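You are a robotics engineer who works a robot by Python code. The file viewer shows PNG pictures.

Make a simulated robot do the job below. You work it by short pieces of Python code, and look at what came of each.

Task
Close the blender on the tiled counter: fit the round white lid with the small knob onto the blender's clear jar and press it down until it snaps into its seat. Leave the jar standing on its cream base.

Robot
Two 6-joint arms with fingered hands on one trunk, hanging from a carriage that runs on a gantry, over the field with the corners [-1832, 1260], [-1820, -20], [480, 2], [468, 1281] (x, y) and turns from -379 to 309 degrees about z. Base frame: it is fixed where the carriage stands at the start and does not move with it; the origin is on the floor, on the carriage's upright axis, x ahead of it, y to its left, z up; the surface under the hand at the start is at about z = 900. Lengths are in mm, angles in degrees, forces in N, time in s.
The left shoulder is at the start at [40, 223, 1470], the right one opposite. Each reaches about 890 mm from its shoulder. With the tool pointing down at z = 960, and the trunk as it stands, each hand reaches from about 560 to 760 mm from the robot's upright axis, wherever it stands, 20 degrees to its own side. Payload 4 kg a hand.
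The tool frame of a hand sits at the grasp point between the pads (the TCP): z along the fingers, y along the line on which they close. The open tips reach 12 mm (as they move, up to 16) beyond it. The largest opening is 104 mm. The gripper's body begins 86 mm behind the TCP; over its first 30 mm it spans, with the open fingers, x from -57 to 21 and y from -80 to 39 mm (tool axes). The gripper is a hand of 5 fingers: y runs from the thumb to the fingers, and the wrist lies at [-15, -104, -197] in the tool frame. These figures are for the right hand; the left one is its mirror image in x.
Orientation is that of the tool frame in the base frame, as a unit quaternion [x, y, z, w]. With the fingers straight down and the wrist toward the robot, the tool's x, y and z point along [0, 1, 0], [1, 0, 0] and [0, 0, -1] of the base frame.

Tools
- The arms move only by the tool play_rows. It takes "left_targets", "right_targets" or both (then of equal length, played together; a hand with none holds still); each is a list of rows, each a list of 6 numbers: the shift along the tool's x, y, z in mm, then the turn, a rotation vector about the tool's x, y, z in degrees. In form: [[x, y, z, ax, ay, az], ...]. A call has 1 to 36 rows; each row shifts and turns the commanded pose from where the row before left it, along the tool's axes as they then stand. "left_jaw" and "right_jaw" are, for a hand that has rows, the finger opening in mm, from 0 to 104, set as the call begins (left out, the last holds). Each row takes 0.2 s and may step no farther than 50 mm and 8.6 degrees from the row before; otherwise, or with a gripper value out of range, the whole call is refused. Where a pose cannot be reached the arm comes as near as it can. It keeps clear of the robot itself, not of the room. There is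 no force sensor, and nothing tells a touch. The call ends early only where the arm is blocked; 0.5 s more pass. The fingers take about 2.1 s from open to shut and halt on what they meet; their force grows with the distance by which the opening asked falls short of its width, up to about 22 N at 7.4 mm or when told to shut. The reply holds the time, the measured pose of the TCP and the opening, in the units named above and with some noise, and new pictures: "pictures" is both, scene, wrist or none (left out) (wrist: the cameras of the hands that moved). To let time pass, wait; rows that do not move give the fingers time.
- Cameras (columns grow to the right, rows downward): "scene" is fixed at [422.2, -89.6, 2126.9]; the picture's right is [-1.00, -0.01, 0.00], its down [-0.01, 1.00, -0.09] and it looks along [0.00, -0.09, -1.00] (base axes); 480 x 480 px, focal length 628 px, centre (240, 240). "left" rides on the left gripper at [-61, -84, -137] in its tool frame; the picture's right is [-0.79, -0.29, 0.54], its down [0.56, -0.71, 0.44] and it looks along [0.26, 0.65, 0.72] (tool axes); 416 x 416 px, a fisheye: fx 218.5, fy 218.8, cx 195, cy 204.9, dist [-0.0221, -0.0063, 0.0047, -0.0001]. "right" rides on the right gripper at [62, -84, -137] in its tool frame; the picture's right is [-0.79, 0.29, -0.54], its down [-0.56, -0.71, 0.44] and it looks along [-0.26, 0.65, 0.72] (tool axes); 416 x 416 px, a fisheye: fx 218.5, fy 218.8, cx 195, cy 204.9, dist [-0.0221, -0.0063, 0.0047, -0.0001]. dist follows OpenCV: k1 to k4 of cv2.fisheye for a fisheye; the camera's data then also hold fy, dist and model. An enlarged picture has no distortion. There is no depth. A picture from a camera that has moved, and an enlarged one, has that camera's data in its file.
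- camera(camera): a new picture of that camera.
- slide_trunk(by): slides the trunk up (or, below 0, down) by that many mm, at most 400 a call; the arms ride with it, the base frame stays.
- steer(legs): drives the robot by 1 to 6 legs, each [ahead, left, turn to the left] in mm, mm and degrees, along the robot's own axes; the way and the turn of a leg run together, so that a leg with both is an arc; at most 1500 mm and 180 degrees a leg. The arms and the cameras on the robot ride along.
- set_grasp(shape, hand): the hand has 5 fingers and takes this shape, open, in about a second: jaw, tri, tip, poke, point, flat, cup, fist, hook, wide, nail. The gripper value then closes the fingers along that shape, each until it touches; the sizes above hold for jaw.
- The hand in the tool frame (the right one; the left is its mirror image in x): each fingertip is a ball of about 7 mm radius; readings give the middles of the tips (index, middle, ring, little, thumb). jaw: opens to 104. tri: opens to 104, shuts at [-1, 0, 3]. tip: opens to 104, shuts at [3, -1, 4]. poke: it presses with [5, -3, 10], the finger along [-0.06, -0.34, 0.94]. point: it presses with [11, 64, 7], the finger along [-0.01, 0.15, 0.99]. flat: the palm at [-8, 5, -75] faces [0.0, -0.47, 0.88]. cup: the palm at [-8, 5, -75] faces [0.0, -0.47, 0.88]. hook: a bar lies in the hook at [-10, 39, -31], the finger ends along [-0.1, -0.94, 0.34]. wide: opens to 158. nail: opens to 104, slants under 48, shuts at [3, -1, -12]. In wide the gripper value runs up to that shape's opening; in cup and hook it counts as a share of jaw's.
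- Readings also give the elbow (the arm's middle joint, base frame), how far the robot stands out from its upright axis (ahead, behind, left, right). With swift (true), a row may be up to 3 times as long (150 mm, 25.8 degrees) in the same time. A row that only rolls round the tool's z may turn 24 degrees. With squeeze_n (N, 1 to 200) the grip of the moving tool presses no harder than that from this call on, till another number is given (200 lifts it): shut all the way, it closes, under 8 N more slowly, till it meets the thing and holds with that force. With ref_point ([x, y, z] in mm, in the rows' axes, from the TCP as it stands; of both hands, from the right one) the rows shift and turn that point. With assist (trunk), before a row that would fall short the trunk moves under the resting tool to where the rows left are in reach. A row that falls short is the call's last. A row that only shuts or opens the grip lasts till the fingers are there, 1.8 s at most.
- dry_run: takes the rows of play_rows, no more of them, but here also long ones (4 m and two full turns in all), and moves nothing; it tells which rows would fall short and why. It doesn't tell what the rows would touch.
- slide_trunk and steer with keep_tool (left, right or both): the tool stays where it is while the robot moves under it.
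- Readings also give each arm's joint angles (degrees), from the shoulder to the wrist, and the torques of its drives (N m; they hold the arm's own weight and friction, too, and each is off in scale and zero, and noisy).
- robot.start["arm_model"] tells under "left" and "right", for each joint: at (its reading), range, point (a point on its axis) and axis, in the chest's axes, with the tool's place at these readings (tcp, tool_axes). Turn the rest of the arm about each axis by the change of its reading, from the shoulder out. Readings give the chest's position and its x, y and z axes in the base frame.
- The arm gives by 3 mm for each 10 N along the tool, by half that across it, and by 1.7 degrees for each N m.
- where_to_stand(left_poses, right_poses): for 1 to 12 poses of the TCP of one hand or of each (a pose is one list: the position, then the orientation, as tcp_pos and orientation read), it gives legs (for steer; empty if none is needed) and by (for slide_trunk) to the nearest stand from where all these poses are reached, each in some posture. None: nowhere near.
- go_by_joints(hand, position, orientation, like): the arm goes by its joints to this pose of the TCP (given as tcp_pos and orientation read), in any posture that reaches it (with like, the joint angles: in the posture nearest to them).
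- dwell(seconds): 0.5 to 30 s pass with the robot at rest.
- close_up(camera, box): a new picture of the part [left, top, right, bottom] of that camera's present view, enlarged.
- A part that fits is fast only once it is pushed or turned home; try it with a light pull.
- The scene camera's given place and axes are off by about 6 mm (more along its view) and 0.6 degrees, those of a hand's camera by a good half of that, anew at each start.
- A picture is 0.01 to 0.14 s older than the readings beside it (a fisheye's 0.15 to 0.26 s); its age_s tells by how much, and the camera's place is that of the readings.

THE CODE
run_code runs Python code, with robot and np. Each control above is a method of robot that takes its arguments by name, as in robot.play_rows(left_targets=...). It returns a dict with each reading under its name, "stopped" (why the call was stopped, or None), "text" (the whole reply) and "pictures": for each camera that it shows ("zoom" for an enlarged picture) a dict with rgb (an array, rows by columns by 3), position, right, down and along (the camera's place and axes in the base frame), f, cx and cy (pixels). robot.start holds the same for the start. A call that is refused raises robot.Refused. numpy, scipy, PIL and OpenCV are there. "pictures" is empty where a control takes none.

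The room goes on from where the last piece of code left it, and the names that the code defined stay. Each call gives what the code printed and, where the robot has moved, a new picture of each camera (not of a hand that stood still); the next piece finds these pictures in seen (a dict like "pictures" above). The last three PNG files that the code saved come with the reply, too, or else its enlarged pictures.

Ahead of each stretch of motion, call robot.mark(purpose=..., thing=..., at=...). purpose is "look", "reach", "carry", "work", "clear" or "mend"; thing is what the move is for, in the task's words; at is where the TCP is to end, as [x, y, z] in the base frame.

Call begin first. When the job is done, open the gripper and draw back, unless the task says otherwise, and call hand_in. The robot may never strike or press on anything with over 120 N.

Request:
begin()

```text
The code runs in /workdir/runs/start0.
clock: 0.0
left_tcp_pos: [641.4, 67.7, 1551.4]
left_orientation: [0.707, 0.707, 0.0, 0.0]
left_finger_gap: 103.4
left_shape: jaw
left_fingertips: [[-10.2, 57.5, 2.8], [9.9, 58.8, 4.5], [31.0, 58.9, 0.3], [54.4, 55.4, -17.9], [-0.9, -59.3, 2.1]]
left_joint angles: [88.2, -22.9, 0.0, 61.2, -15.4, -113.9, 11.9]
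left_joint torques: [22.8, -0.28, -0.22, 3.57, -0.65, 0.61, 0.05]
left_elbow: [357.8, 88.1, 1492.6]
right_tcp_pos: [433.8, -354.9, 1462.0]
right_orientation: [0.707, 0.707, 0.0, 0.001]
right_finger_gap: 103.7
right_shape: jaw
right_fingertips: [[10.1, 58.0, 3.1], [-9.8, 59.5, 3.4], [-31.8, 59.2, -0.1], [-55.0, 54.7, -18.1], [-0.2, -60.0, 1.6]]
right_joint angles: [10.1, 137.5, 0.0, 133.2, 105.6, -38.7, 47.8]
right_joint torques: [4.9, 10.15, 0.02, -4.76, -1.53, 0.44, 0.05]
right_elbow: [23.4, -453.6, 1726.5]
trunk travel left (down, up): [-643.0, 157.0]
robot x, y, heading: [-0.2, 2.6, 0.2]
stands out: [718.0, 94.0, 296.0, 535.0]
chest position: [0.8, -0.2, 1469.5]
chest axes: [[1.0, 0.0, 0.0], [0.0, 1.0, 0.0], [0.0, 0.0, 1.0]]
at 0 s; pictures: scene, right, left
```

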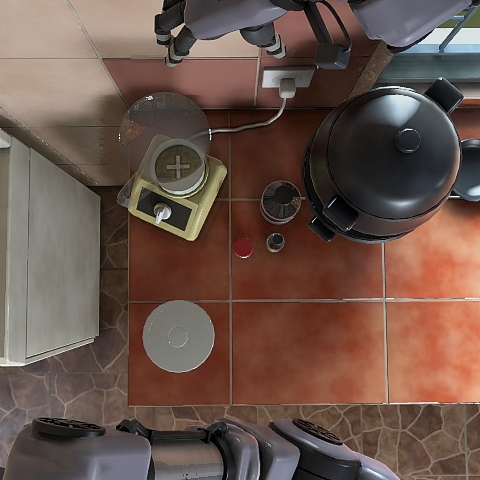

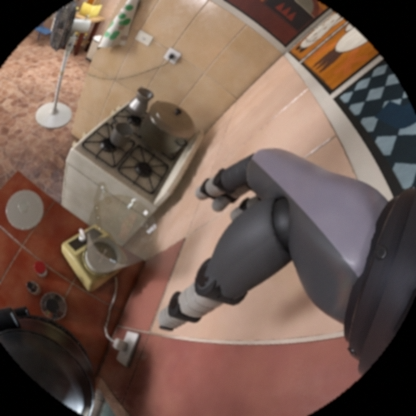

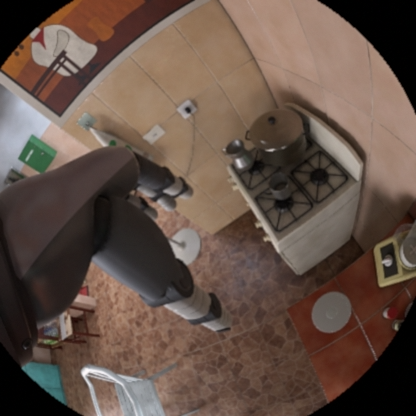

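```python
import numpy as np, json
from PIL import Image
s=robot.start
for k,v in s.items():
    if k not in('pictures','text'): print(k, v)
for c,p in s['pictures'].items():
    print(c,{k:v for k,v in p.items() if k!='rgb'})
z1=robot.close_up(camera='scene',box=[100,80,260,250])
z2=robot.close_up(camera='scene',box=[130,285,230,385])
print(z1['text'])
for z in (z1,z2):
    p=z['pictures']['zoom'];print({k:v for k,v in p.items() if k!='rgb'},p['rgb'].shape)
```

```text
stopped None
clock 0.0
left_tcp_pos [641.4, 67.7, 1551.4]
left_orientation [0.707, 0.707, 0.0, 0.0]
left_finger_gap 103.4
left_shape jaw
left_fingertips [[-10.2, 57.5, 2.8], [9.9, 58.8, 4.5], [31.0, 58.9, 0.3], [54.4, 55.4, -17.9], [-0.9, -59.3, 2.1]]
left_joint angles [88.2, -22.9, 0.0, 61.2, -15.4, -113.9, 11.9]
left_joint torques [22.8, -0.28, -0.22, 3.57, -0.65, 0.61, 0.05]
left_elbow [357.8, 88.1, 1492.6]
right_tcp_pos [433.8, -354.9, 1462.0]
right_orientation [0.707, 0.707, 0.0, 0.001]
right_finger_gap 103.7
right_shape jaw
right_fingertips [[10.1, 58.0, 3.1], [-9.8, 59.5, 3.4], [-31.8, 59.2, -0.1], [-55.0, 54.7, -18.1], [-0.2, -60.0, 1.6]]
right_joint angles [10.1, 137.5, 0.0, 133.2, 105.6, -38.7, 47.8]
right_joint torques [4.9, 10.15, 0.02, -4.76, -1.53, 0.44, 0.05]
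right_elbow [23.4, -453.6, 1726.5]
trunk travel left (down, up) [-643.0, 157.0]
robot x, y, heading [-0.2, 2.6, 0.2]
stands out [718.0, 94.0, 296.0, 535.0]
chest position [0.8, -0.2, 1469.5]
chest axes [[1.0, 0.0, 0.0], [0.0, 1.0, 0.0], [0.0, 0.0, 1.0]]
arm_model {'left': {'at': [88.24, -22.86, 0.0, 61.21, -15.4, -113.93, 11.86], 'range': [[-66.0, 170.0], [-23.0, 147.0], [0.0, 0.0], [2.0, 144.0], [-164.0, 164.0], [-115.0, 115.0], [-172.0, 172.0]], 'point': [[40.0, 152.4, 0.0], [40.0, 223.0, 0.0], [135.1, 182.9, -2.9], [357.9, 89.3, 20.5], [428.4, 60.5, 90.4], [537.5, 82.5, 279.2], [570.5, 82.5, 235.3]], 'axis': [[0.0, -1.0, 0.0], [0.0308, 0.0, 0.9995], [0.0, 0.0, 0.0], [-0.3883, -0.9215, 0.012], [-0.4705, 0.1871, -0.8623], [-0.1639, -0.9788, -0.1229], [-0.6016, 0.0005, 0.7988]], 'slides': [False, False, False, False, False, False, False], 'tcp': [641.9, 67.4, 82.0], 'tool_axes': [[-0.0002, 1.0, -0.0008], [1.0, 0.0002, -0.0002], [-0.0002, -0.0008, -1.0]]}, 'right': {'at': [10.11, 137.55, 0.0, 133.16, 105.57, -38.69, 47.79], 'range': [[-66.0, 170.0], [-23.0, 147.0], [0.0, 0.0], [2.0, 144.0], [-164.0, 164.0], [-115.0, 115.0], [-172.0, 172.0]], 'point': [[40.0, -152.3, 0.0], [40.0, -223.0, 0.0], [26.6, -292.7, 75.0], [25.2, -455.3, 255.3], [122.5, -424.5, 238.5], [328.8, -369.6, 189.1], [362.0, -369.7, 145.2]], 'axis': [[0.0, -1.0, 0.0], [-0.9845, 0.0, -0.1755], [0.0, 0.0, 0.0], [-0.1184, 0.7379, 0.6645], [0.8067, 0.4617, -0.3689], [0.5895, -0.6723, 0.4477], [0.6038, -0.0013, -0.7971]], 'slides': [False, False, False, False, False, False, False], 'tcp': [433.8, -354.9, -7.9], 'tool_axes': [[0.0013, 1.0, -0.0007], [1.0, -0.0013, 0.0025], [0.0025, -0.0007, -1.0]]}}
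scene {'position': array([ 422.2,  -89.6, 2126.9]), 'right': array([-1.    , -0.0081,  0.    ]), 'down': array([-0.0081,  0.9959, -0.0904]), 'along': array([ 7.000e-04, -9.040e-02, -9.959e-01]), 'f': 627.9, 'cx': 240.0, 'cy': 240.0, 'age_s': 0.097}
right {'position': array([ 349.5, -292.5, 1597.5]), 'right': array([ 0.2878, -0.7886,  0.5433]), 'down': array([-0.7054, -0.5583, -0.4367]), 'along': array([ 0.6478, -0.2575, -0.717 ]), 'f': 218.5, 'cx': 195.0, 'cy': 204.9, 'fy': 218.8, 'dist': array([-0.0221, -0.0063,  0.0047, -0.0001]), 'model': 'fisheye', 'age_s': 0.187}
left {'position': array([ 557. ,    5.6, 1689.3]), 'right': array([-0.2879, -0.7896, -0.5419]), 'down': array([-0.7064,  0.5573, -0.4366]), 'along': array([ 0.6467,  0.2571, -0.7182]), 'f': 218.5, 'cx': 195.0, 'cy': 204.9, 'fy': 218.8, 'dist': array([-0.0221, -0.0063,  0.0047, -0.0001]), 'model': 'fisheye', 'age_s': 0.161}
2.82 times; it has an f, cx and cy of its own
{'position': array([ 422.2,  -89.6, 2126.9]), 'right': array([-1.    , -0.0081,  0.    ]), 'down': array([-0.0081,  0.9959, -0.0904]), 'along': array([ 7.000e-04, -9.040e-02, -9.959e-01]), 'f': 1772.9, 'cx': 409.4, 'cy': 451.8, 'age_s': 0.097} (480, 480, 3)
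{'position': array([ 422.2,  -89.6, 2126.9]), 'right': array([-1.    , -0.0081,  0.    ]), 'down': array([-0.0081,  0.9959, -0.0904]), 'along': array([ 7.000e-04, -9.040e-02, -9.959e-01]), 'f': 3013.9, 'cx': 528.0, 'cy': -216.0, 'age_s': 0.097} (480, 480, 3)
at 0 s; pictures: 002_zoom.png, 003_zoom.png
```

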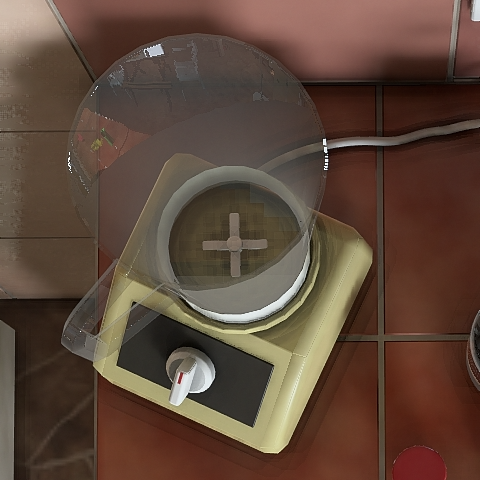

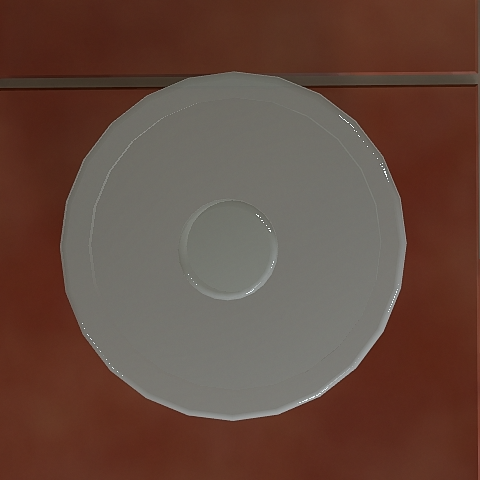

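```python
Z={}
Z['s_jar']=z1['pictures']['zoom'];Z['s_lid']=z2['pictures']['zoom']
Z['r_jar']=robot.close_up(camera='right',box=[50,180,170,300])['pictures']['zoom']
Z['r_lid']=robot.close_up(camera='right',box=[0,180,60,240])['pictures']['zoom']
Z['l_lid']=robot.close_up(camera='left',box=[300,280,364,344])['pictures']['zoom']
for k in Z:
    p=Z[k];print(k,{k:v for k,v in p.items() if k!='rgb'},p['rgb'].shape)
```

```text
s_jar {'position': array([ 422.2,  -89.6, 2126.9]), 'right': array([-1.    , -0.0081,  0.    ]), 'down': array([-0.0081,  0.9959, -0.0904]), 'along': array([ 7.000e-04, -9.040e-02, -9.959e-01]), 'f': 1772.9, 'cx': 409.4, 'cy': 451.8, 'age_s': 0.097} (480, 480, 3)
s_lid {'position': array([ 422.2,  -89.6, 2126.9]), 'right': array([-1.    , -0.0081,  0.    ]), 'down': array([-0.0081,  0.9959, -0.0904]), 'along': array([ 7.000e-04, -9.040e-02, -9.959e-01]), 'f': 3013.9, 'cx': 528.0, 'cy': -216.0, 'age_s': 0.097} (480, 480, 3)
r_jar {'position': array([ 349.5, -292.5, 1597.5]), 'right': array([ 0.2878, -0.7886,  0.5433]), 'down': array([-0.7054, -0.5583, -0.4367]), 'along': array([ 0.6478, -0.2575, -0.717 ]), 'f': 550.7, 'cx': 479.6, 'cy': 88.4, 'age_s': 0.187} (416, 416, 3)
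r_lid {'position': array([ 349.5, -292.5, 1597.5]), 'right': array([ 0.2878, -0.7886,  0.5433]), 'down': array([-0.7054, -0.5583, -0.4367]), 'along': array([ 0.6478, -0.2575, -0.717 ]), 'f': 706.8, 'cx': 924.4, 'cy': 183.3, 'age_s': 0.187} (416, 416, 3)
l_lid {'position': array([ 557. ,    5.6, 1689.3]), 'right': array([-0.2879, -0.7896, -0.5419]), 'down': array([-0.7064,  0.5573, -0.4366]), 'along': array([ 0.6467,  0.2571, -0.7182]), 'f': 573.3, 'cx': -316.3, 'cy': -206.0, 'age_s': 0.161} (416, 416, 3)
at 0 s; pictures: 004_zoom.png, 005_zoom.png, 006_zoom.png
```

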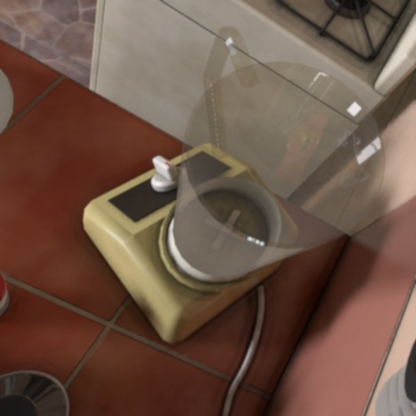

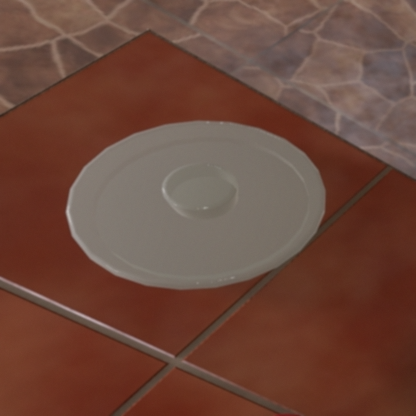

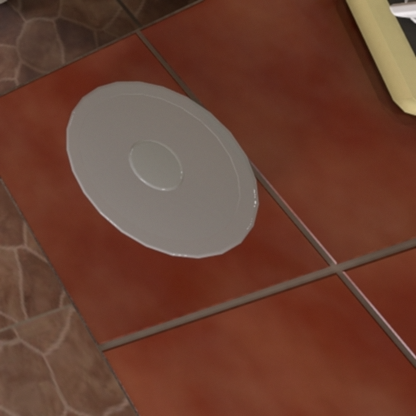

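```python
import cv2
from scipy.optimize import least_squares
from scipy.spatial.transform import Rotation as Rot
def axes(p): return np.array([p['right'],p['down'],p['along']],float)
def ray(p,u,v):
    x=(u-p['cx'])/p['f']; y=(v-p['cy'])/p.get('fy',p['f'])
    if p.get('model')=='fisheye':
        td=np.hypot(x,y); k=p['dist']; t=td
        for i in range(20):
            t=td/(1+k[0]*t**2+k[1]*t**4+k[2]*t**6+k[3]*t**8)
        d=np.array([x/td*np.sin(t),y/td*np.sin(t),np.cos(t)])
    else: d=np.array([x,y,1.])
    d=d@axes(p); return d/np.linalg.norm(d)
def proj(p,P):
    P=np.atleast_2d(P); c=(P-p['position'])@axes(p).T
    if p.get('model')=='fisheye':
        r=np.hypot(c[:,0],c[:,1]); t=np.arctan2(r,c[:,2]);k=p['dist']
        td=t*(1+k[0]*t**2+k[1]*t**4+k[2]*t**6+k[3]*t**8)
        x=c[:,0]/r*td;y=c[:,1]/r*td
    else: x=c[:,0]/c[:,2];y=c[:,1]/c[:,2]
    return np.c_[x*p['f']+p['cx'],y*p.get('fy',p['f'])+p['cy']]
def onz(p,u,v,z):
    d=ray(p,u,v);return p['position']+d*(z-p['position'][2])/d[2]
def tri(obs):
    A=np.zeros((3,3));b=np.zeros(3)
    for p,u,v in obs:
        d=ray(p,u,v);M=np.eye(3)-np.outer(d,d);A+=M;b+=M@p['position']
    X=np.linalg.solve(A,b)
    return X,[np.round(proj(p,X)[0]-[u,v],1) for p,u,v in obs]
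S0=s['pictures']['scene']
print('knob',tri([(Z['s_lid'],228,248),(Z['r_lid'],200,187),(Z['l_lid'],156,165)]))
print('lid',tri([(Z['s_lid'],233.5,246),(Z['r_lid'],197,204),(Z['l_lid'],162,169)]))
print('tile x',tri([(S0,231,301),(Z['r_lid'],174,361),(Z['l_lid'],336,268)]))
print('corner',tri([(S0,128.5,405),(Z['r_lid'],150,31)]))
print('blade',tri([(Z['s_jar'],235,244),(Z['r_jar'],230,229)]))
print('dial',tri([(Z['s_jar'],181,377),(Z['r_jar'],161,165)]))
for z in (900,910,920):
    print(z,onz(Z['s_lid'],61,246,z),onz(Z['s_lid'],406,244,z),onz(Z['s_lid'],180,248,z),onz(Z['s_lid'],277,248,z))
def big(p,name,k=2):
    Image.fromarray(p['rgb']).resize((p['rgb'].shape[1]*k,p['rgb'].shape[0]*k),Image.LANCZOS).save(name)
big(Z['s_jar'],'a.png');big(Z['r_jar'],'b.png');big(Z['r_lid'],'c.png')
```

```text
knob (array([533.37713132, -12.1583035 , 940.64985742]), [array([13.1,  6.8]), array([ 7.9, -2.8]), array([-0.1, -1.6])])
lid (array([529.50501449, -13.1193708 , 923.41471205]), [array([21.6,  3.6]), array([11.6, -5.4]), array([-2.5, -1.8])])
tile x (array([434.96928769, -78.69522813, 908.25670779]), [array([2.3, 1.6]), array([ 9.3, -4.3]), array([ 1.4, -0.5])])
corner (array([629.54263681, 119.6607658 , 903.57428924]), [array([2.1, 1.1]), array([ 7.6, -1.5])])
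blade (array([ 532.0552115 , -317.9307089 , 1023.22071404]), [array([3.4, 4.3]), array([ 3.9, -0.8])])
dial (array([ 562.62194556, -232.27489628, 1008.1878362 ]), [array([9.3, 8.6]), array([ 9.1, -2.5])])
900 [609.81146036 -12.42481371 900.        ] [470.73520666 -14.34992501 900.        ] [561.82215774 -12.01502829 900.        ] [522.71923499 -12.33176197 900.        ]
910 [608.28230998 -13.0538396  910.        ] [470.33961447 -14.96326004 910.        ] [560.68415009 -12.64739419 910.        ] [521.89994055 -12.96154629 910.        ]
920 [606.7531596  -13.68286548 920.        ] [469.94402227 -15.57659507 920.        ] [559.54614245 -13.27976008 920.        ] [521.08064611 -13.5913306  920.        ]
at 0 s; pictures: a.png, b.png, c.png
```

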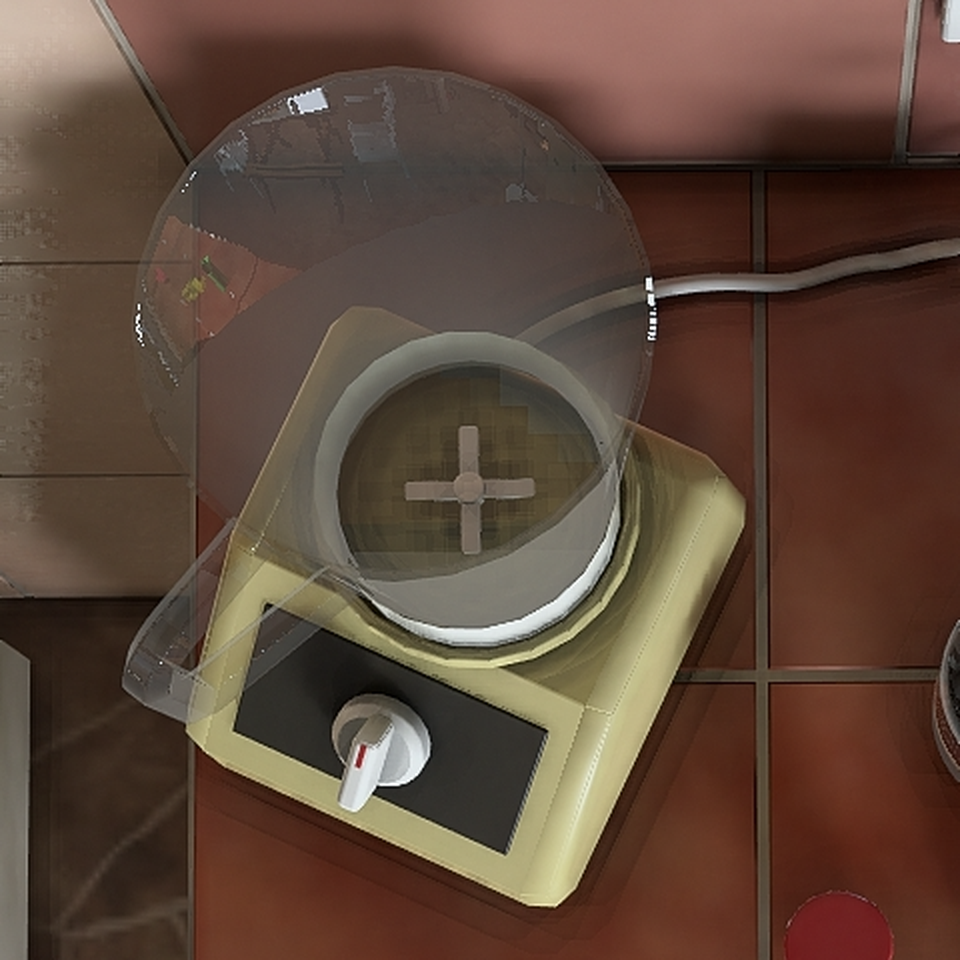

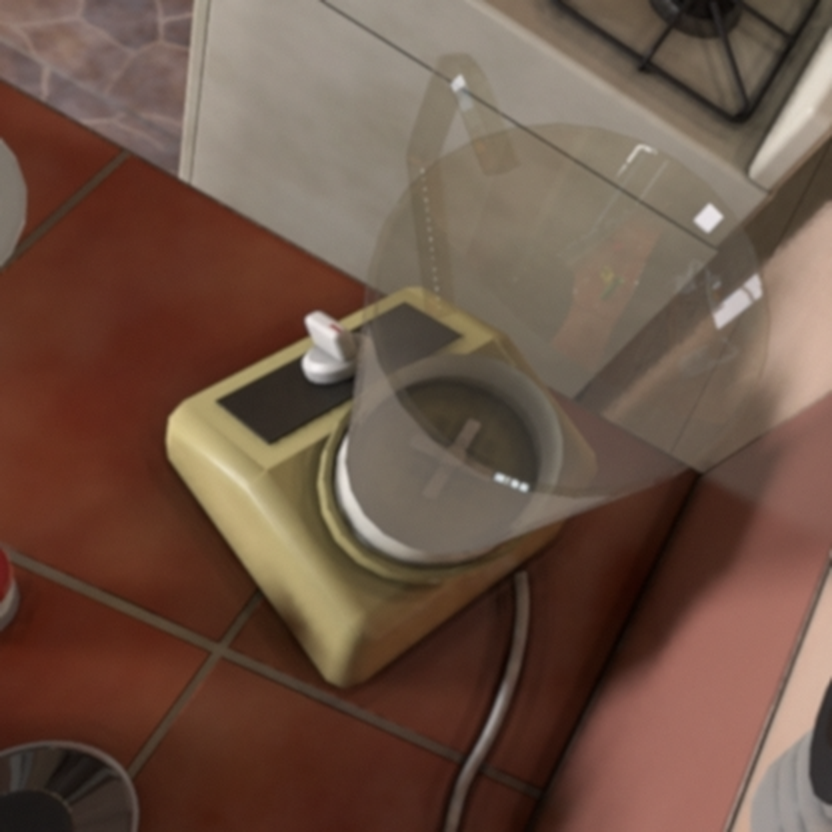

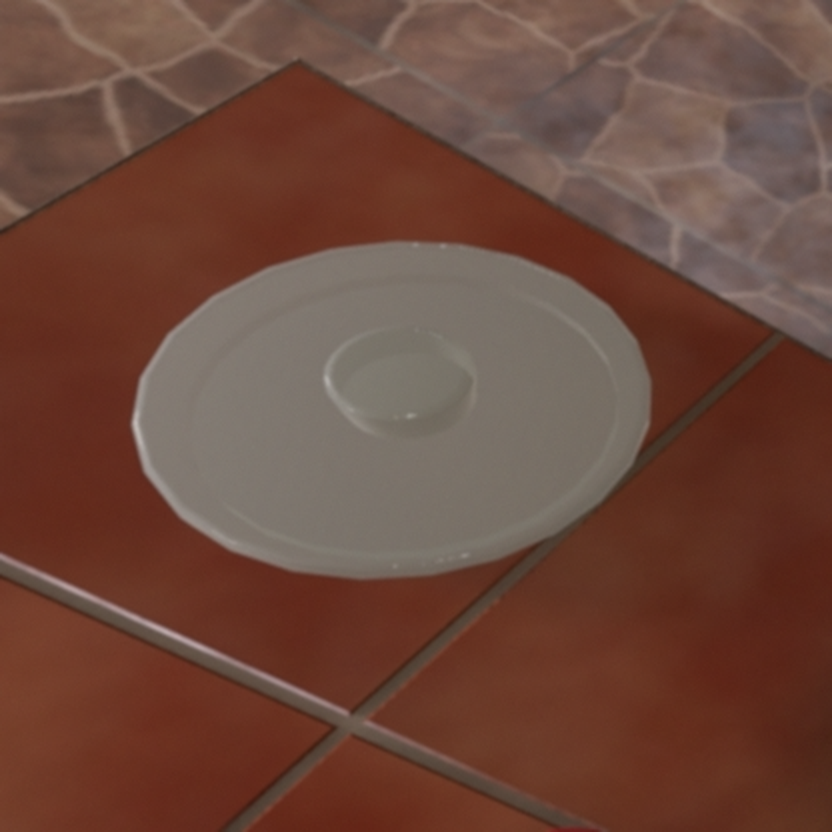

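```python
AM=s['arm_model']
def fk(side,q,full=False):
    m=AM[side];R=np.eye(3);t=np.zeros(3);pts=[];axs=[]
    for i in range(7):
        p=np.array(m['point'][i]);a=np.array(m['axis'][i])
        pts.append(R@p+t);axs.append(R@a)
        if np.linalg.norm(a)<.1: continue
        Ri=Rot.from_rotvec(a/np.linalg.norm(a)*np.radians(q[i]-m['at'][i])).as_matrix()
        t=R@(p-Ri@p)+t;R=R@Ri
    P=R@np.array(m['tcp'])+t;RT=R@np.array(m['tool_axes']).T
    return (P,RT,np.array(pts),np.array(axs)) if full else (P,RT)
idx=[0,1,3,4,5,6]
def ik(side,P,RT,q0):
    m=AM[side];lo=np.array(m['range'])[idx,0];hi=np.array(m['range'])[idx,1]
    def f(x):
        q=np.zeros(7);q[idx]=x;p,r=fk(side,q)
        return np.r_[p-P,Rot.from_matrix(r@RT.T).as_rotvec()*300]
    r=least_squares(f,np.clip(np.array(q0)[idx],lo+.01,hi-.01),bounds=(lo,hi))
    q=np.zeros(7);q[idx]=r.x;return q,np.linalg.norm(r.fun)
R0=np.array([[0,1,0],[1,0,0],[0,0,-1.]]).T
def Ryaw(a): return Rot.from_euler('z',a,degrees=True).as_matrix()@R0
# rim fit
def circ_res(p,uv,c,r):
    return np.array([np.linalg.norm(onz(p,u,v,c[2])[:2]-c[:2])-r for u,v in uv])
rim_s=np.array([(400,67),(310,81),(190,165),(136,310),(150,400),(655,310),(600,165),(520,100),(635,420),(560,515),(480,560),(380,581)])/2-.25
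rim_r=np.array([(550,124),(640,145),(750,240),(768,330),(740,430),(600,495),(500,480),(420,425),(368,290),(400,195),(460,145)])/2-.25
r=least_squares(lambda x:np.r_[circ_res(Z['s_jar'],rim_s,x[:3],x[3]),circ_res(Z['r_jar'],rim_r,x[:3],x[3])],[532,-320,1215,68]);print(r.x,np.round(r.fun,1))
print('wall',onz(S0,240,108,900),tri([(Z['s_jar'],96,82.5),(Z['r_jar'],350,236)]))
rng=np.random.default_rng(0)
def allik(side,P,RT,n=25):
    out=[];m=AM[side];R_=np.array(m['range'])
    for i in range(n):
        q,e=ik(side,P,RT,rng.uniform(R_[:,0],R_[:,1]))
        if e<1 and not any(np.abs(q-o).max()<1 for o in out): out.append(q)
    return out
for side in('right','left'):
  for base in([0,0,1470],[-50,200,1470],[-50,200,1570]):
    for nm,P,yaw in(('lid',[533,-13,940],0),('jar',[532,-320,1260],-30)):
        for q in allik(side,np.array(P)-base,Ryaw(yaw),12):
            print(side,base,nm,np.round(q),'elbow',np.round(fk(side,q,True)[2][3]+base))
```

```text
[ 530.65716387 -315.77755657 1239.53673857   67.01809988] [ 2.3  2.9  2.8  0.9 -0.9 -2.  -0.3  0.6 -3.1 -4.5 -4.6 -2.6  1.1 -2.6
 -3.2 -4.4 -0.2  0.   1.9  3.3  4.3  4.5  3.5]
wall [ 425.21774133 -466.07701776  900.        ] (array([ 652.84960506, -468.74880701,  857.50493402]), [array([2.7, 7.9]), array([4.3, 0.4])])
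right [0, 0, 1470] jar [  34.   -0.    0.  113.  -19. -113.   17.] elbow [ 259. -221. 1203.]
right [-50, 200, 1470] lid [ 17.  -7.   0.  76.  -8. -56.   2.] elbow [ 117.   21. 1152.]
right [-50, 200, 1470] jar [ 38.  33.   0.  92.  16. -97.  24.] elbow [ 192. -211. 1262.]
right [-50, 200, 1470] jar [ -42.  135.    0.   77.  -67.   25. -138.] elbow [ 175. -268. 1629.]
right [-50, 200, 1470] jar [-40. 133.   0. 100.  65. -27.  92.] elbow [ 162. -276. 1630.]
right [-50, 200, 1470] jar [  39.   50.    0.   82. -148.   89. -161.] elbow [ 154. -285. 1316.]
right [-50, 200, 1570] lid [ 21.  -6.   0.  50. -10. -34.   7.] elbow [ 141.   12. 1261.]
right [-50, 200, 1570] jar [ 28.  31.   0.  88.  14. -84.  26.] elbow [ 156. -201. 1325.]
right [-50, 200, 1570] jar [-56. 133.   0.  93.  39. -20. 118.] elbow [ 200. -276. 1676.]
right [-50, 200, 1570] jar [ -57.  138.    0.   73.  -71.   13. -128.] elbow [ 221. -255. 1682.]
at 0 s; pictures: none, as the robot has not moved
```

```python
for base in([0,280,1470],[0,280,1550],[-30,250,1550],[30,300,1550],[0,320,1550]):
    print(base)
    q=np.array([20,0,0,70,0,-60,0.])
    for nm,P,yaw in(('pre',[533,-13,1050],-15),('lid',[533,-13,940],-15),('hi',[532,-150,1320],-20),('ovr',[532,-320,1310],-30),('jar',[532,-320,1260],-30)):
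        q,e=ik('right',np.array(P)-base,Ryaw(yaw),q)
        print('  ',nm,np.round(q),round(e,1),'elbow',np.round(fk('right',q,True)[2][3]+base))
Z['s_pot']=robot.close_up(camera='scene',box=[280,50,480,250])['pictures']['zoom']
Z['r_pot']=robot.close_up(camera='right',box=[0,266,150,416])['pictures']['zoom']
Z['s_hand']=robot.close_up(camera='scene',box=[140,0,300,160])['pictures']['zoom']
```

```text
[0, 280, 1470]
   pre [ 12.  -1.   0. 103. -10. -78.  14.] 0.0 elbow [ 138.   62. 1139.]
   lid [  8.  -1.   0.  86. -11. -59.  18.] 0.0 elbow [ 119.   61. 1134.]
   hi [  38.   30.    0.  113.   20. -115.   23.] 0.1 elbow [ 248. -115. 1255.]
   ovr [ 35.  52.   0.  94.  35. -95.  26.] 0.0 elbow [ 187. -215. 1315.]
   jar [ 28.  53.   0.  94.  35. -88.  29.] 0.0 elbow [ 164. -216. 1299.]
[0, 280, 1550]
   pre [  8.  -1.   0.  91. -11. -64.  16.] 0.0 elbow [ 120.   61. 1214.]
   lid [ 10.  -0.   0.  68. -14. -43.  22.] 0.0 elbow [ 129.   59. 1216.]
   hi [  26.   30.    0.  113.   18. -103.   25.] 0.0 elbow [ 200. -115. 1296.]
   ovr [ 24.  52.   0.  94.  34. -84.  30.] 0.0 elbow [ 154. -214. 1368.]
   jar [ 19.  49.   0.  92.  31. -78.  30.] 0.0 elbow [ 143. -204. 1349.]
[-30, 250, 1550]
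   pre [ 13.  -5.   0.  84. -15. -62.  17.] 0.0 elbow [ 119.   56. 1224.]
   lid [ 15.  -4.   0.  60. -19. -41.  25.] 0.0 elbow [ 131.   49. 1227.]
   hi [  32.   20.    0.  107.    8. -104.   19.] 0.0 elbow [ 209.  -89. 1292.]
   ovr [ 31.  42.   0.  91.  24. -89.  26.] 0.0 elbow [ 169. -203. 1347.]
   jar [ 27.  40.   0.  88.  23. -82.  26.] 0.0 elbow [ 155. -196. 1329.]
[30, 300, 1550]
   pre [  3.   3.   0.  97.  -7. -65.  17.] 0.0 elbow [ 121.   61. 1209.]
   lid [  5.   2.   0.  75. -10. -44.  21.] 0.0 elbow [ 128.   65. 1210.]
   hi [ 19.  42.   0. 119.  29. -99.  34.] 0.0 elbow [ 181. -153. 1317.]
   ovr [ 12.  65.   0.  98.  44. -76.  37.] 0.0 elbow [ 131. -234. 1413.]
   jar [  9.  60.   0.  95.  40. -71.  36.] 0.0 elbow [ 127. -221. 1386.]
[0, 320, 1550]
   pre [  8.   6.   0.  91.  -4. -64.  17.] 0.0 elbow [ 120.   64. 1216.]
   lid [ 10.   4.   0.  68.  -8. -42.  20.] 0.0 elbow [ 131.   72. 1218.]
   hi [ 25.  39.   0. 111.  26. -98.  28.] 0.0 elbow [ 179. -118. 1318.]
   ovr [ 26.  54.   0.  86.  37. -81.  25.] 0.0 elbow [ 157. -181. 1382.]
   jar [ 22.  52.   0.  84.  35. -75.  25.] 0.0 elbow [ 148. -173. 1363.]
at 0 s; pictures: 007_zoom.png, 008_zoom.png, 009_zoom.png
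```

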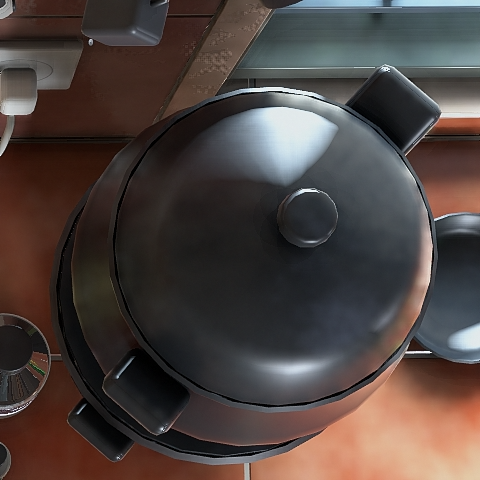

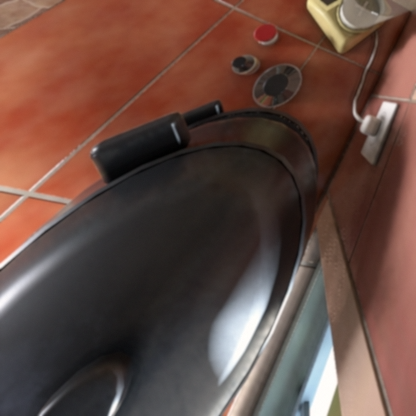

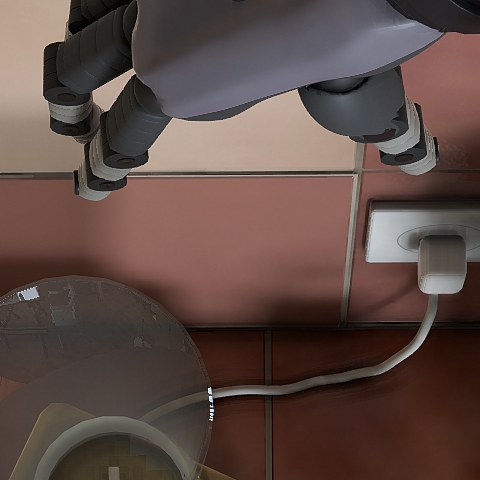

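```python
print('handle hl',tri([(Z['s_pot'],118,372),(Z['r_pot'],176,132)]))
print('handle c',tri([(Z['s_pot'],158,434),(Z['r_pot'],92,152)]))
print('knob',tri([(Z['s_pot'],308,214),(Z['r_pot'],80,395)]))
for z in (1200,1250,1300,1350): print(z,onz(Z['s_pot'],308,214,z),onz(Z['s_pot'],272,250,z),onz(Z['s_pot'],272,410,z))
print('red',tri([(S0,244,248),(Z['r_pot'],266,33)]))
```

```text
handle hl (array([ 288.62566935, -224.27418505, 1223.93684903]), [array([ 8.7, -1. ]), array([ 5.7, -6.8])])
handle c (array([ 265.28757964, -186.79391922, 1227.34923502]), [array([ 8.7, -1.7]), array([ 7.7, -8.4])])
knob (array([ 205.96856074, -294.84660319, 1320.21999439]), [array([-4.4,  4.1]), array([-2.9, 11.4])])
1200 [ 170.89043172 -328.07919898 1200.        ] [ 193.77263587 -304.95276143 1200.        ] [ 195.1775688  -204.18804284 1200.        ]
1250 [ 184.44688701 -315.21485553 1250.        ] [ 206.09475066 -293.33593321 1250.        ] [ 207.42389694 -198.0067912  1250.        ]
1300 [ 198.00334231 -302.35051207 1300.        ] [ 218.41686546 -281.719105   1300.        ] [ 219.67022509 -191.82553957 1300.        ]
1350 [ 211.55979761 -289.48616862 1350.        ] [ 230.73898026 -270.10227679 1350.        ] [ 231.91655324 -185.64428793 1350.        ]
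red (array([ 411.14353619, -178.13926977,  970.90790627]), [array([2.4, 0.9]), array([ 2.6, -1.6])])
at 0 s; pictures: none, as the robot has not moved
```

```python
def Rz(a): return Rot.from_euler('z',a,degrees=True).as_matrix()
def ikb(side,b,P,RT,q):
    Rb=Rz(b[3]);q,e=ik(side,Rb.T@(np.array(P,float)-b[:3]),Rb.T@RT,q)
    pts=fk(side,q,True)[2]@Rb.T+b[:3]
    return q,e,pts
for base,yaw in(([300,370,1470,-90],-90),([220,350,1470,-80],-80),([170,330,1470,-75],-80),([130,300,1470,-70],-80),([200,330,1520,-80],-90),([250,340,1470,-90],-100)):
    print(base,yaw)
    q=np.array([20,0,0,70,0,-60,0.])
    for nm,P in(('pre',[533,-13,1050]),('lid',[533,-13,940]),('hi',[532,-130,1320]),('ovr',[532,-320,1320]),('jar',[532,-320,1260])):
        q,e,pts=ikb('left',np.array(base,float),P,Ryaw(yaw),q)
        print('  ',nm,np.round(q),round(e,1),'elbow',np.round(pts[3]))
print(robot.where_to_stand(left_poses=[[533,-13,940]+list(Rot.from_matrix(Ryaw(-85)).as_quat()),[532,-320,1320]+list(Rot.from_matrix(Ryaw(-85)).as_quat())])['text'])
```

```text
[300, 370, 1470, -90] -90
   pre [-12. -13.   0. 130.  -9. -81.  -8.] 0.0 elbow [ 447.  369. 1135.]
   lid [-17.  -9.   0. 113.  -6. -59.  -4.] 0.0 elbow [ 471.  398. 1135.]
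   hi [  37.  -18.    0.  122.  -24. -115.  -13.] 38.4 elbow [ 416.  110. 1226.]
   ovr [ 58.  -5.   0.  77.  -5. -99.   1.] 0.0 elbow [ 493.   22. 1316.]
   jar [ 52.  -5.   0.  78.  -5. -93.   1.] 0.0 elbow [ 493.   42. 1282.]
[220, 350, 1470, -80] -80
   pre [ -7.  -8.   0. 126.  -6. -82.  -5.] 0.0 elbow [ 398.  354. 1128.]
   lid [-12.  -5.   0. 109.  -4. -60.  -2.] 0.0 elbow [ 408.  384. 1128.]
   hi [  40.  -15.    0.  116.  -19. -115.   -9.] 26.6 elbow [ 398.  101. 1235.]
   ovr [ 62.  -9.   0.  69.  -9. -94.   3.] 0.0 elbow [ 445.   31. 1337.]
   jar [ 56. -10.   0.  69.  -9. -88.   3.] 0.0 elbow [ 442.   47. 1303.]
[170, 330, 1470, -75] -80
   pre [ -6.   0.   0. 125.   3. -83.  -4.] 0.0 elbow [ 396.  352. 1125.]
   lid [-10.   0.   0. 108.   3. -62.  -6.] 0.0 elbow [ 389.  376. 1126.]
   hi [  41.  -10.    0.  115.  -10. -115.   -8.] 29.0 elbow [ 400.   98. 1233.]
   ovr [ 63.  -9.   0.  66.  -5. -92.  -0.] 0.0 elbow [ 424.   29. 1344.]
   jar [ 57.  -9.   0.  67.  -6. -87.  -0.] 0.0 elbow [ 420.   44. 1311.]
[130, 300, 1470, -70] -80
   pre [ -5.   6.   0. 124.  10. -82.  -6.] 0.0 elbow [ 386.  349. 1126.]
   lid [ -8.   4.   0. 107.  10. -62. -10.] 0.0 elbow [ 368.  366. 1126.]
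   hi [  41.   -7.    0.  115.   -2. -115.   -9.] 31.8 elbow [ 398.   93. 1231.]
   ovr [ 63. -10.   0.  66.  -3. -93.  -4.] 0.0 elbow [ 405.   21. 1345.]
   jar [ 57. -10.   0.  67.  -3. -87.  -4.] 0.0 elbow [ 400.   35. 1312.]
[200, 330, 1520, -80] -90
   pre [-13.   5.   0. 123.   9. -72.  -7.] 0.0 elbow [ 445.  384. 1179.]
   lid [-14.   3.   0. 103.  10. -53. -12.] 0.0 elbow [ 435.  385. 1179.]
   hi [  31.   -1.    0.  123.    5. -115.   -6.] 19.2 elbow [ 454.  129. 1240.]
   ovr [ 55.  -5.   0.  76.   1. -93.  -6.] 0.0 elbow [ 449.   32. 1346.]
   jar [ 49.  -5.   0.  74.   1. -87.  -7.] 0.0 elbow [ 446.   50. 1317.]
[250, 340, 1470, -90] -100
   pre [-20.  13.   0. 136.  13. -78.  -0.] 0.0 elbow [ 548.  388. 1144.]
   lid [-22.   8.   0. 118.  12. -59.  -7.] 0.0 elbow [ 520.  402. 1143.]
   hi [  28.   31.    0.  137.   45. -115.   23.] 30.8 elbow [ 651.  133. 1225.]
   ovr [  55.    4.    0.   86.   10. -105.   -7.] 0.0 elbow [4.990e+02 1.000e+00 1.299e+03]
   jar [ 48.   4.   0.  87.  10. -99.  -7.] 0.0 elbow [ 499.   24. 1264.]
legs: [[0.0, 0.0, -30.0]]
by: 0.0
at 0 s; pictures: scene
```

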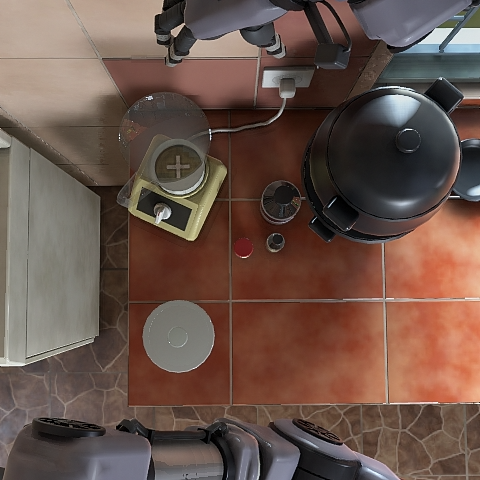

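```python
robot.mark(purpose='reach',thing='round white lid',at=[533,-13,940])
r=robot.steer(legs=[[0,120,0],[4,267,-72]])
print(r['text'])
if r['stopped'] is None:
    r=robot.slide_trunk(by=110);print(r['text'])
```

```text
clock: 4.3
left_tcp_pos: [412.1, -273.3, 1551.4]
left_orientation: [0.988, 0.155, 0.001, 0.0]
left_finger_gap: 103.4
left_shape: jaw
left_fingertips: [[-10.2, 57.5, 2.8], [9.9, 58.8, 4.5], [31.0, 58.9, 0.3], [54.4, 55.4, -17.9], [-0.9, -59.3, 2.1]]
left_joint angles: [88.2, -22.9, 0.0, 61.2, -15.4, -113.9, 11.8]
left_joint torques: [22.19, -0.1, -0.1, 3.71, -0.56, 0.59, 0.04]
left_elbow: [346.2, 3.5, 1488.5]
right_tcp_pos: [-53.4, -204.9, 1461.7]
right_orientation: [0.988, 0.155, 0.001, 0.002]
right_finger_gap: 103.4
right_shape: jaw
right_fingertips: [[10.1, 58.0, 3.1], [-9.8, 59.5, 3.4], [-31.8, 59.2, -0.1], [-55.0, 54.7, -18.1], [-0.2, -60.0, 1.6]]
right_joint angles: [10.1, 137.5, 0.0, 133.2, 105.5, -38.7, 47.8]
right_joint torques: [4.49, 10.89, 0.11, -5.03, -1.44, 0.57, -0.09]
right_elbow: [-278.8, 153.4, 1726.4]
trunk travel left (down, up): [-643.0, 157.0]
robot x, y, heading: [151.6, 317.8, -72.1]
stands out: [718.0, 94.0, 296.0, 535.0]
chest position: [149.5, 316.8, 1470.6]
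chest axes: [[0.3076, -0.9515, 0.0], [0.9515, 0.3076, -0.0001], [0.0001, 0.0, 1.0]]
clock: 6.3
left_tcp_pos: [410.6, -273.1, 1662.7]
left_orientation: [0.988, 0.155, 0.001, 0.0]
left_finger_gap: 103.4
left_shape: jaw
left_fingertips: [[-10.2, 57.5, 2.8], [9.9, 58.8, 4.5], [31.0, 58.9, 0.3], [54.4, 55.4, -17.9], [-0.9, -59.3, 2.1]]
left_joint angles: [88.4, -22.9, 0.0, 61.1, -15.4, -113.9, 11.9]
left_joint torques: [22.82, 0.1, -0.08, 3.27, -0.53, 0.65, 0.06]
left_elbow: [344.7, 4.5, 1599.5]
right_tcp_pos: [-54.1, -204.0, 1572.2]
right_orientation: [0.988, 0.155, 0.001, 0.002]
right_finger_gap: 103.4
right_shape: jaw
right_fingertips: [[10.1, 58.0, 3.1], [-9.8, 59.5, 3.4], [-31.8, 59.2, -0.1], [-55.0, 54.7, -18.1], [-0.2, -60.0, 1.6]]
right_joint angles: [10.2, 137.7, 0.0, 133.1, 105.9, -38.7, 47.6]
right_joint torques: [5.44, 10.78, 0.08, -4.95, -1.43, 0.54, 0.02]
right_elbow: [-274.4, 152.4, 1834.7]
trunk travel left (down, up): [-753.0, 47.0]
robot x, y, heading: [151.7, 317.8, -72.1]
stands out: [718.0, 94.0, 296.0, 534.0]
chest position: [150.0, 317.3, 1578.8]
chest axes: [[0.3075, -0.9516, 0.0001], [0.9516, 0.3075, 0.0], [0.0, 0.0001, 1.0]]
at 6 s; pictures: scene, right, left
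```

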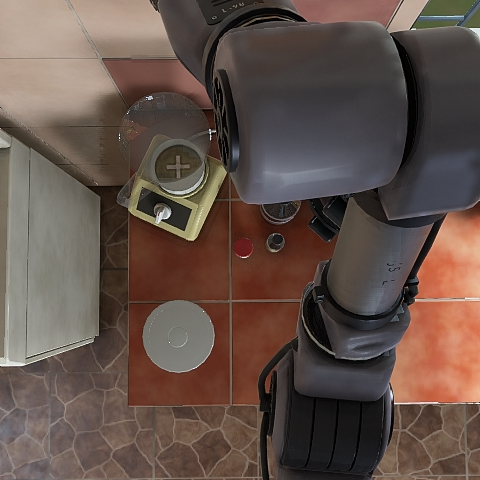

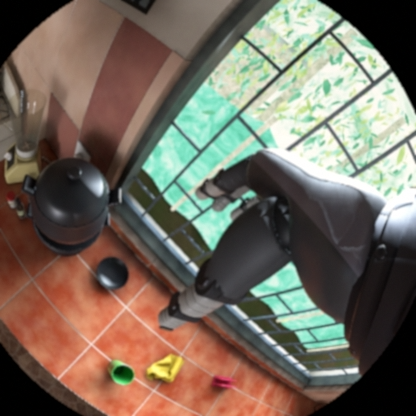

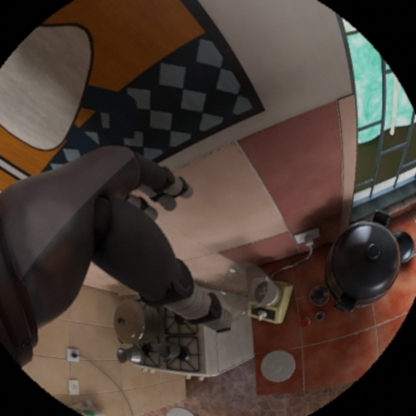

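```python
F={'s0':S0,'r0':s['pictures']['right'],'l0':s['pictures']['left'],'r1':seen['right'],'l1':seen['left']}
Z['r1_jar']=robot.close_up(camera='right',box=[0,80,110,190])['pictures']['zoom']
Z['l1_jar']=robot.close_up(camera='left',box=[215,245,325,355])['pictures']['zoom']
Z['l1_lid']=robot.close_up(camera='left',box=[245,325,320,400])['pictures']['zoom']
big(Z['r1_jar'],'a.png');big(Z['l1_jar'],'b.png');big(Z['l1_lid'],'c.png')
for k in('r1_jar','l1_jar','l1_lid'):print(Z[k]['position'],Z[k]['f'],Z[k]['cx'],Z[k]['cy'])
```

```text
[ -21.3 -105.2 1707.3] 346.6 558.6 398.9
[ 326.5 -211.7 1799.2] 506.5 -36.9 -94.3
[ 326.5 -211.7 1799.2] 424.9 -67.6 -268.4
at 6 s; pictures: a.png, b.png, c.png
```

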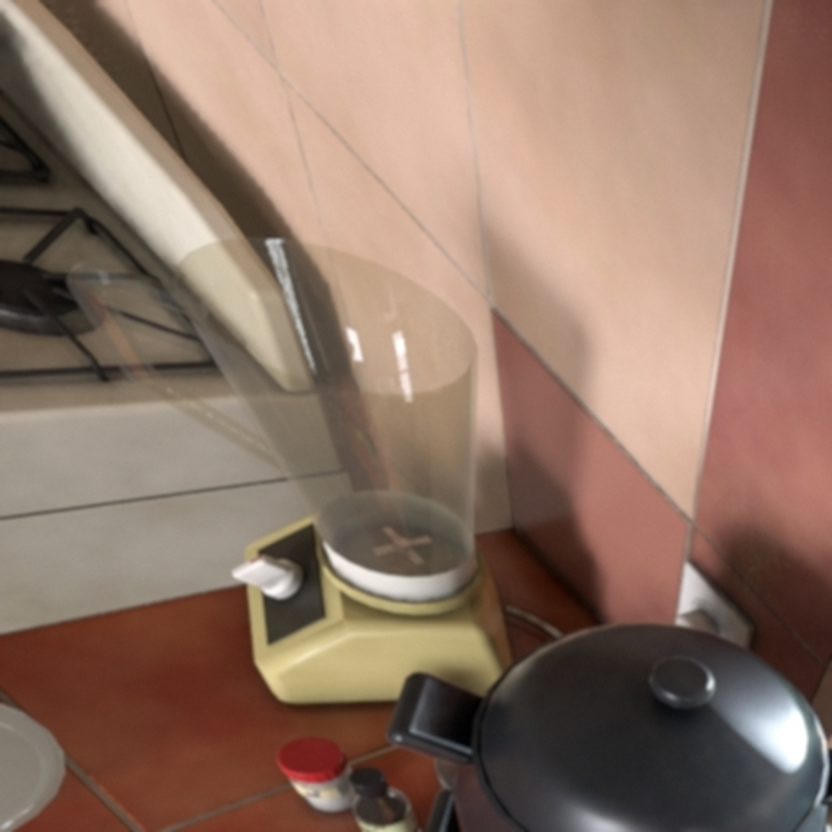

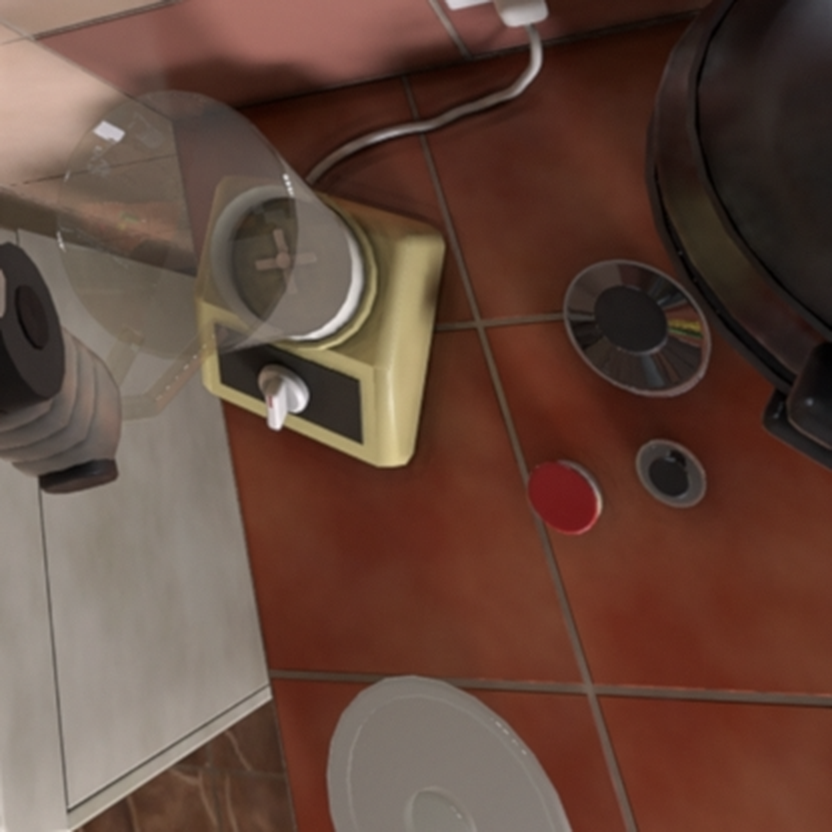

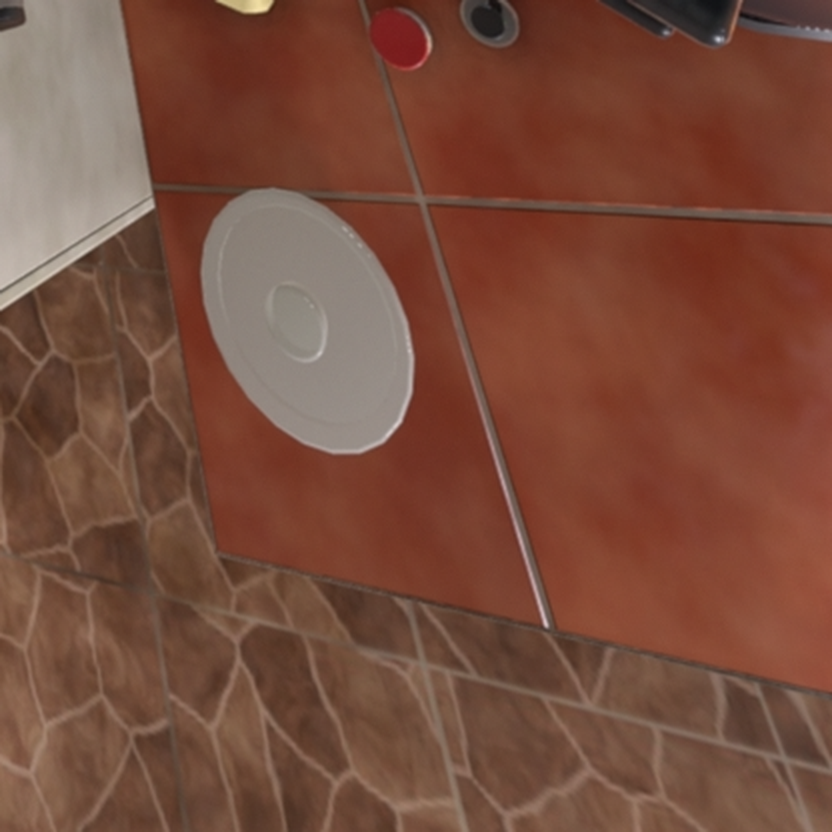

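```python
from scipy.interpolate import CubicSpline, PchipInterpolator
from scipy.spatial.transform import Slerp
def pose(r,side='left'): return np.array(r[side+'_tcp_pos'],float),Rot.from_quat(r[side+'_orientation']).as_matrix()
def torows(P0,R0_,Ps,Rs):
    rows=[];p,R=P0,R0_
    for P,Rn in zip(Ps,Rs):
        rows.append([float(x) for x in np.r_[R.T@(P-p),np.degrees(Rot.from_matrix(R.T@Rn).as_rotvec())]]);p,R=P,Rn
    return rows
def path(P0,Ra,pts,Rb,n,ease=.6):
    W=np.array([P0]+list(pts),float);d=np.r_[0,np.cumsum(np.linalg.norm(np.diff(W,axis=0),axis=1))]
    sp=CubicSpline(d/d[-1],W,bc_type='natural') if len(W)>2 else (lambda t:W[0]+np.outer(t,W[1]-W[0]))
    t=np.arange(1,n+1)/n;u=(1-ease)*t+ease*(3*t**2-2*t**3)
    u=np.clip(u,0,1)
    return sp(u),Slerp([0,1],Rot.from_matrix([Ra,Rb]))(u).as_matrix()
B=np.array([150.,317.3,1579,-72.1])
Pc,Rc=pose(r)
RG=Ryaw(-80)
Ps,Rs=path(Pc,Rc,[[470,-225,1490],[515,-150,1335]],RG,11)
Ps2,Rs2=path(Ps[-1],RG,[[530,-70,1200],[534,-13,1040]],RG,10)
q=np.array(r['left_joint angles'])
for P,R in zip(np.r_[Ps,Ps2],np.r_[Rs,Rs2]):
    q,e,pts=ikb('left',B,P,R,q);print(np.round(P),np.round(q),round(e,1),np.round(pts[3]))
rows=torows(Pc,Rc,np.r_[Ps,Ps2],np.r_[Rs,Rs2])
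print(np.round(np.linalg.norm(np.array(rows)[:,:3],axis=1)))
print(robot.dry_run(left_targets=rows)['text'])
```

```text
[ 417. -269. 1646.] [  85.  -23.    0.   65.  -16. -114.   10.] 0.0 [ 345.    4. 1583.]
[ 426. -263. 1620.] [  80.  -23.    0.   70.  -17. -115.    8.] 0.0 [ 346.    4. 1556.]
[ 437. -255. 1589.] [  75.  -22.    0.   76.  -18. -115.    5.] 0.0 [ 346.    8. 1525.]
[ 449. -246. 1553.] [  69.  -22.    0.   82.  -19. -115.    2.] 0.0 [ 348.   15. 1491.]
[ 462. -234. 1514.] [  62.  -21.    0.   88.  -18. -114.   -1.] 0.0 [ 350.   26. 1457.]
[ 475. -219. 1476.] [  56.  -20.    0.   94.  -17. -113.   -4.] 0.0 [ 352.   40. 1423.]
[ 486. -203. 1438.] [  50.  -18.    0.   99.  -16. -112.   -6.] 0.0 [ 355.   59. 1391.]
[ 496. -186. 1404.] [  44.  -16.    0.  104.  -13. -110.   -8.] 0.0 [ 359.   79. 1363.]
[ 504. -171. 1374.] [  39.  -15.    0.  107.  -11. -109.   -9.] 0.0 [ 364.   99. 1339.]
[ 511. -159. 1351.] [  35.  -13.    0.  110.   -9. -108.   -9.] 0.0 [ 368.  118. 1321.]
[ 515. -150. 1335.] [  32.  -12.    0.  111.   -7. -106.   -9.] 0.0 [ 372.  131. 1310.]
[ 517. -140. 1319.] [  29.  -11.    0.  113.   -6. -105.   -9.] 0.0 [ 372.  145. 1299.]
[ 520. -125. 1296.] [  25.  -10.    0.  115.   -5. -103.   -9.] 0.0 [ 373.  169. 1284.]
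[ 524. -106. 1266.] [  19.   -8.    0.  117.   -3. -100.   -9.] 0.0 [ 374.  200. 1267.]
[ 527.  -86. 1232.] [ 13.  -5.   0. 119.  -0. -95.  -9.] 0.0 [ 376.  236. 1252.]
[ 530.  -67. 1194.] [  7.  -3.   0. 119.   2. -89.  -8.] 0.0 [ 378.  274. 1242.]
[ 532.  -51. 1156.] [  2.  -1.   0. 117.   4. -82.  -8.] 0.0 [ 379.  308. 1236.]
[ 533.  -38. 1118.] [ -3.  -0.   0. 115.   5. -75.  -8.] 0.0 [ 378.  334. 1234.]
[ 534.  -27. 1085.] [ -6.   1.   0. 111.   6. -69.  -8.] 0.0 [ 377.  352. 1234.]
[ 534.  -18. 1058.] [ -7.   1.   0. 108.   6. -64.  -8.] 0.0 [ 377.  364. 1234.]
[ 534.  -13. 1040.] [ -8.   2.   0. 106.   7. -61.  -9.] 0.0 [ 377.  370. 1234.]
[19. 28. 34. 39. 42. 43. 42. 39. 34. 28. 19. 19. 28. 35. 40. 42. 42. 40.
 35. 28. 19.]
every row is in reach
left fingertips at the last pose, as now bent (base frame): [[532.0, -72.0, 1036.0], [553.0, -69.0, 1035.0], [573.0, -65.0, 1039.0], [596.0, -57.0, 1057.0], [522.0, 45.0, 1037.0]]
at 6 s; pictures: scene
```

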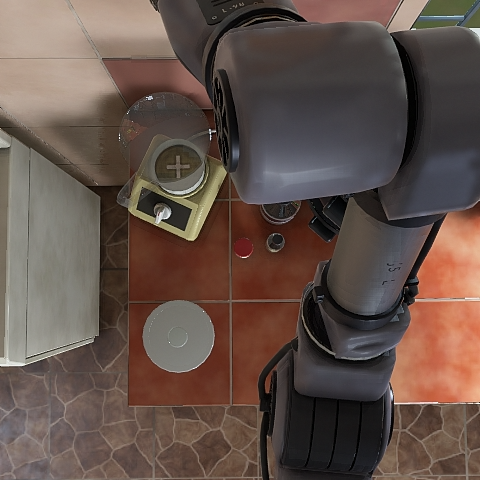

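```python
robot.mark(purpose='reach',thing='round white lid',at=[533,-13,940])
r=robot.set_grasp(shape='tri',hand='left')
Pc,Rc=pose(r)
Ps,Rs=path(Pc,Rc,[[472,-232,1490],[515,-150,1335]],RG,11)
r=robot.play_rows(left_targets=torows(Pc,Rc,Ps,Rs),left_jaw=66)
CP,CR=Ps[-1],Rs[-1]
def show(r):
    print({k:v for k,v in r.items() if k.startswith('left') or k in('stopped','clock','chest position')})
show(r)
```

```text
{'stopped': None, 'clock': 9.8, 'left_tcp_pos': [514.2, -148.6, 1333.9], 'left_orientation': [0.996, 0.088, -0.001, -0.002], 'left_finger_gap': 64.7, 'left_shape': 'tri', 'left_fingertips': [[-9.0, 39.6, 3.9], [9.8, 40.3, 4.4], [26.0, -7.1, -55.0], [41.6, -10.1, -61.8], [0.3, -40.8, 3.8]], 'left_joint angles': [32.1, -11.6, 0.0, 111.2, -7.1, -106.6, -9.1], 'left_joint torques': [18.39, -1.72, -0.25, 3.88, -0.5, 0.54, 0.05], 'left_elbow': [370.4, 133.5, 1310.9], "left joints allow a turn about the tool's z of": [50.0, -10.0], 'chest position': [150.0, 317.4, 1578.8]}
at 10 s; pictures: scene, left
```

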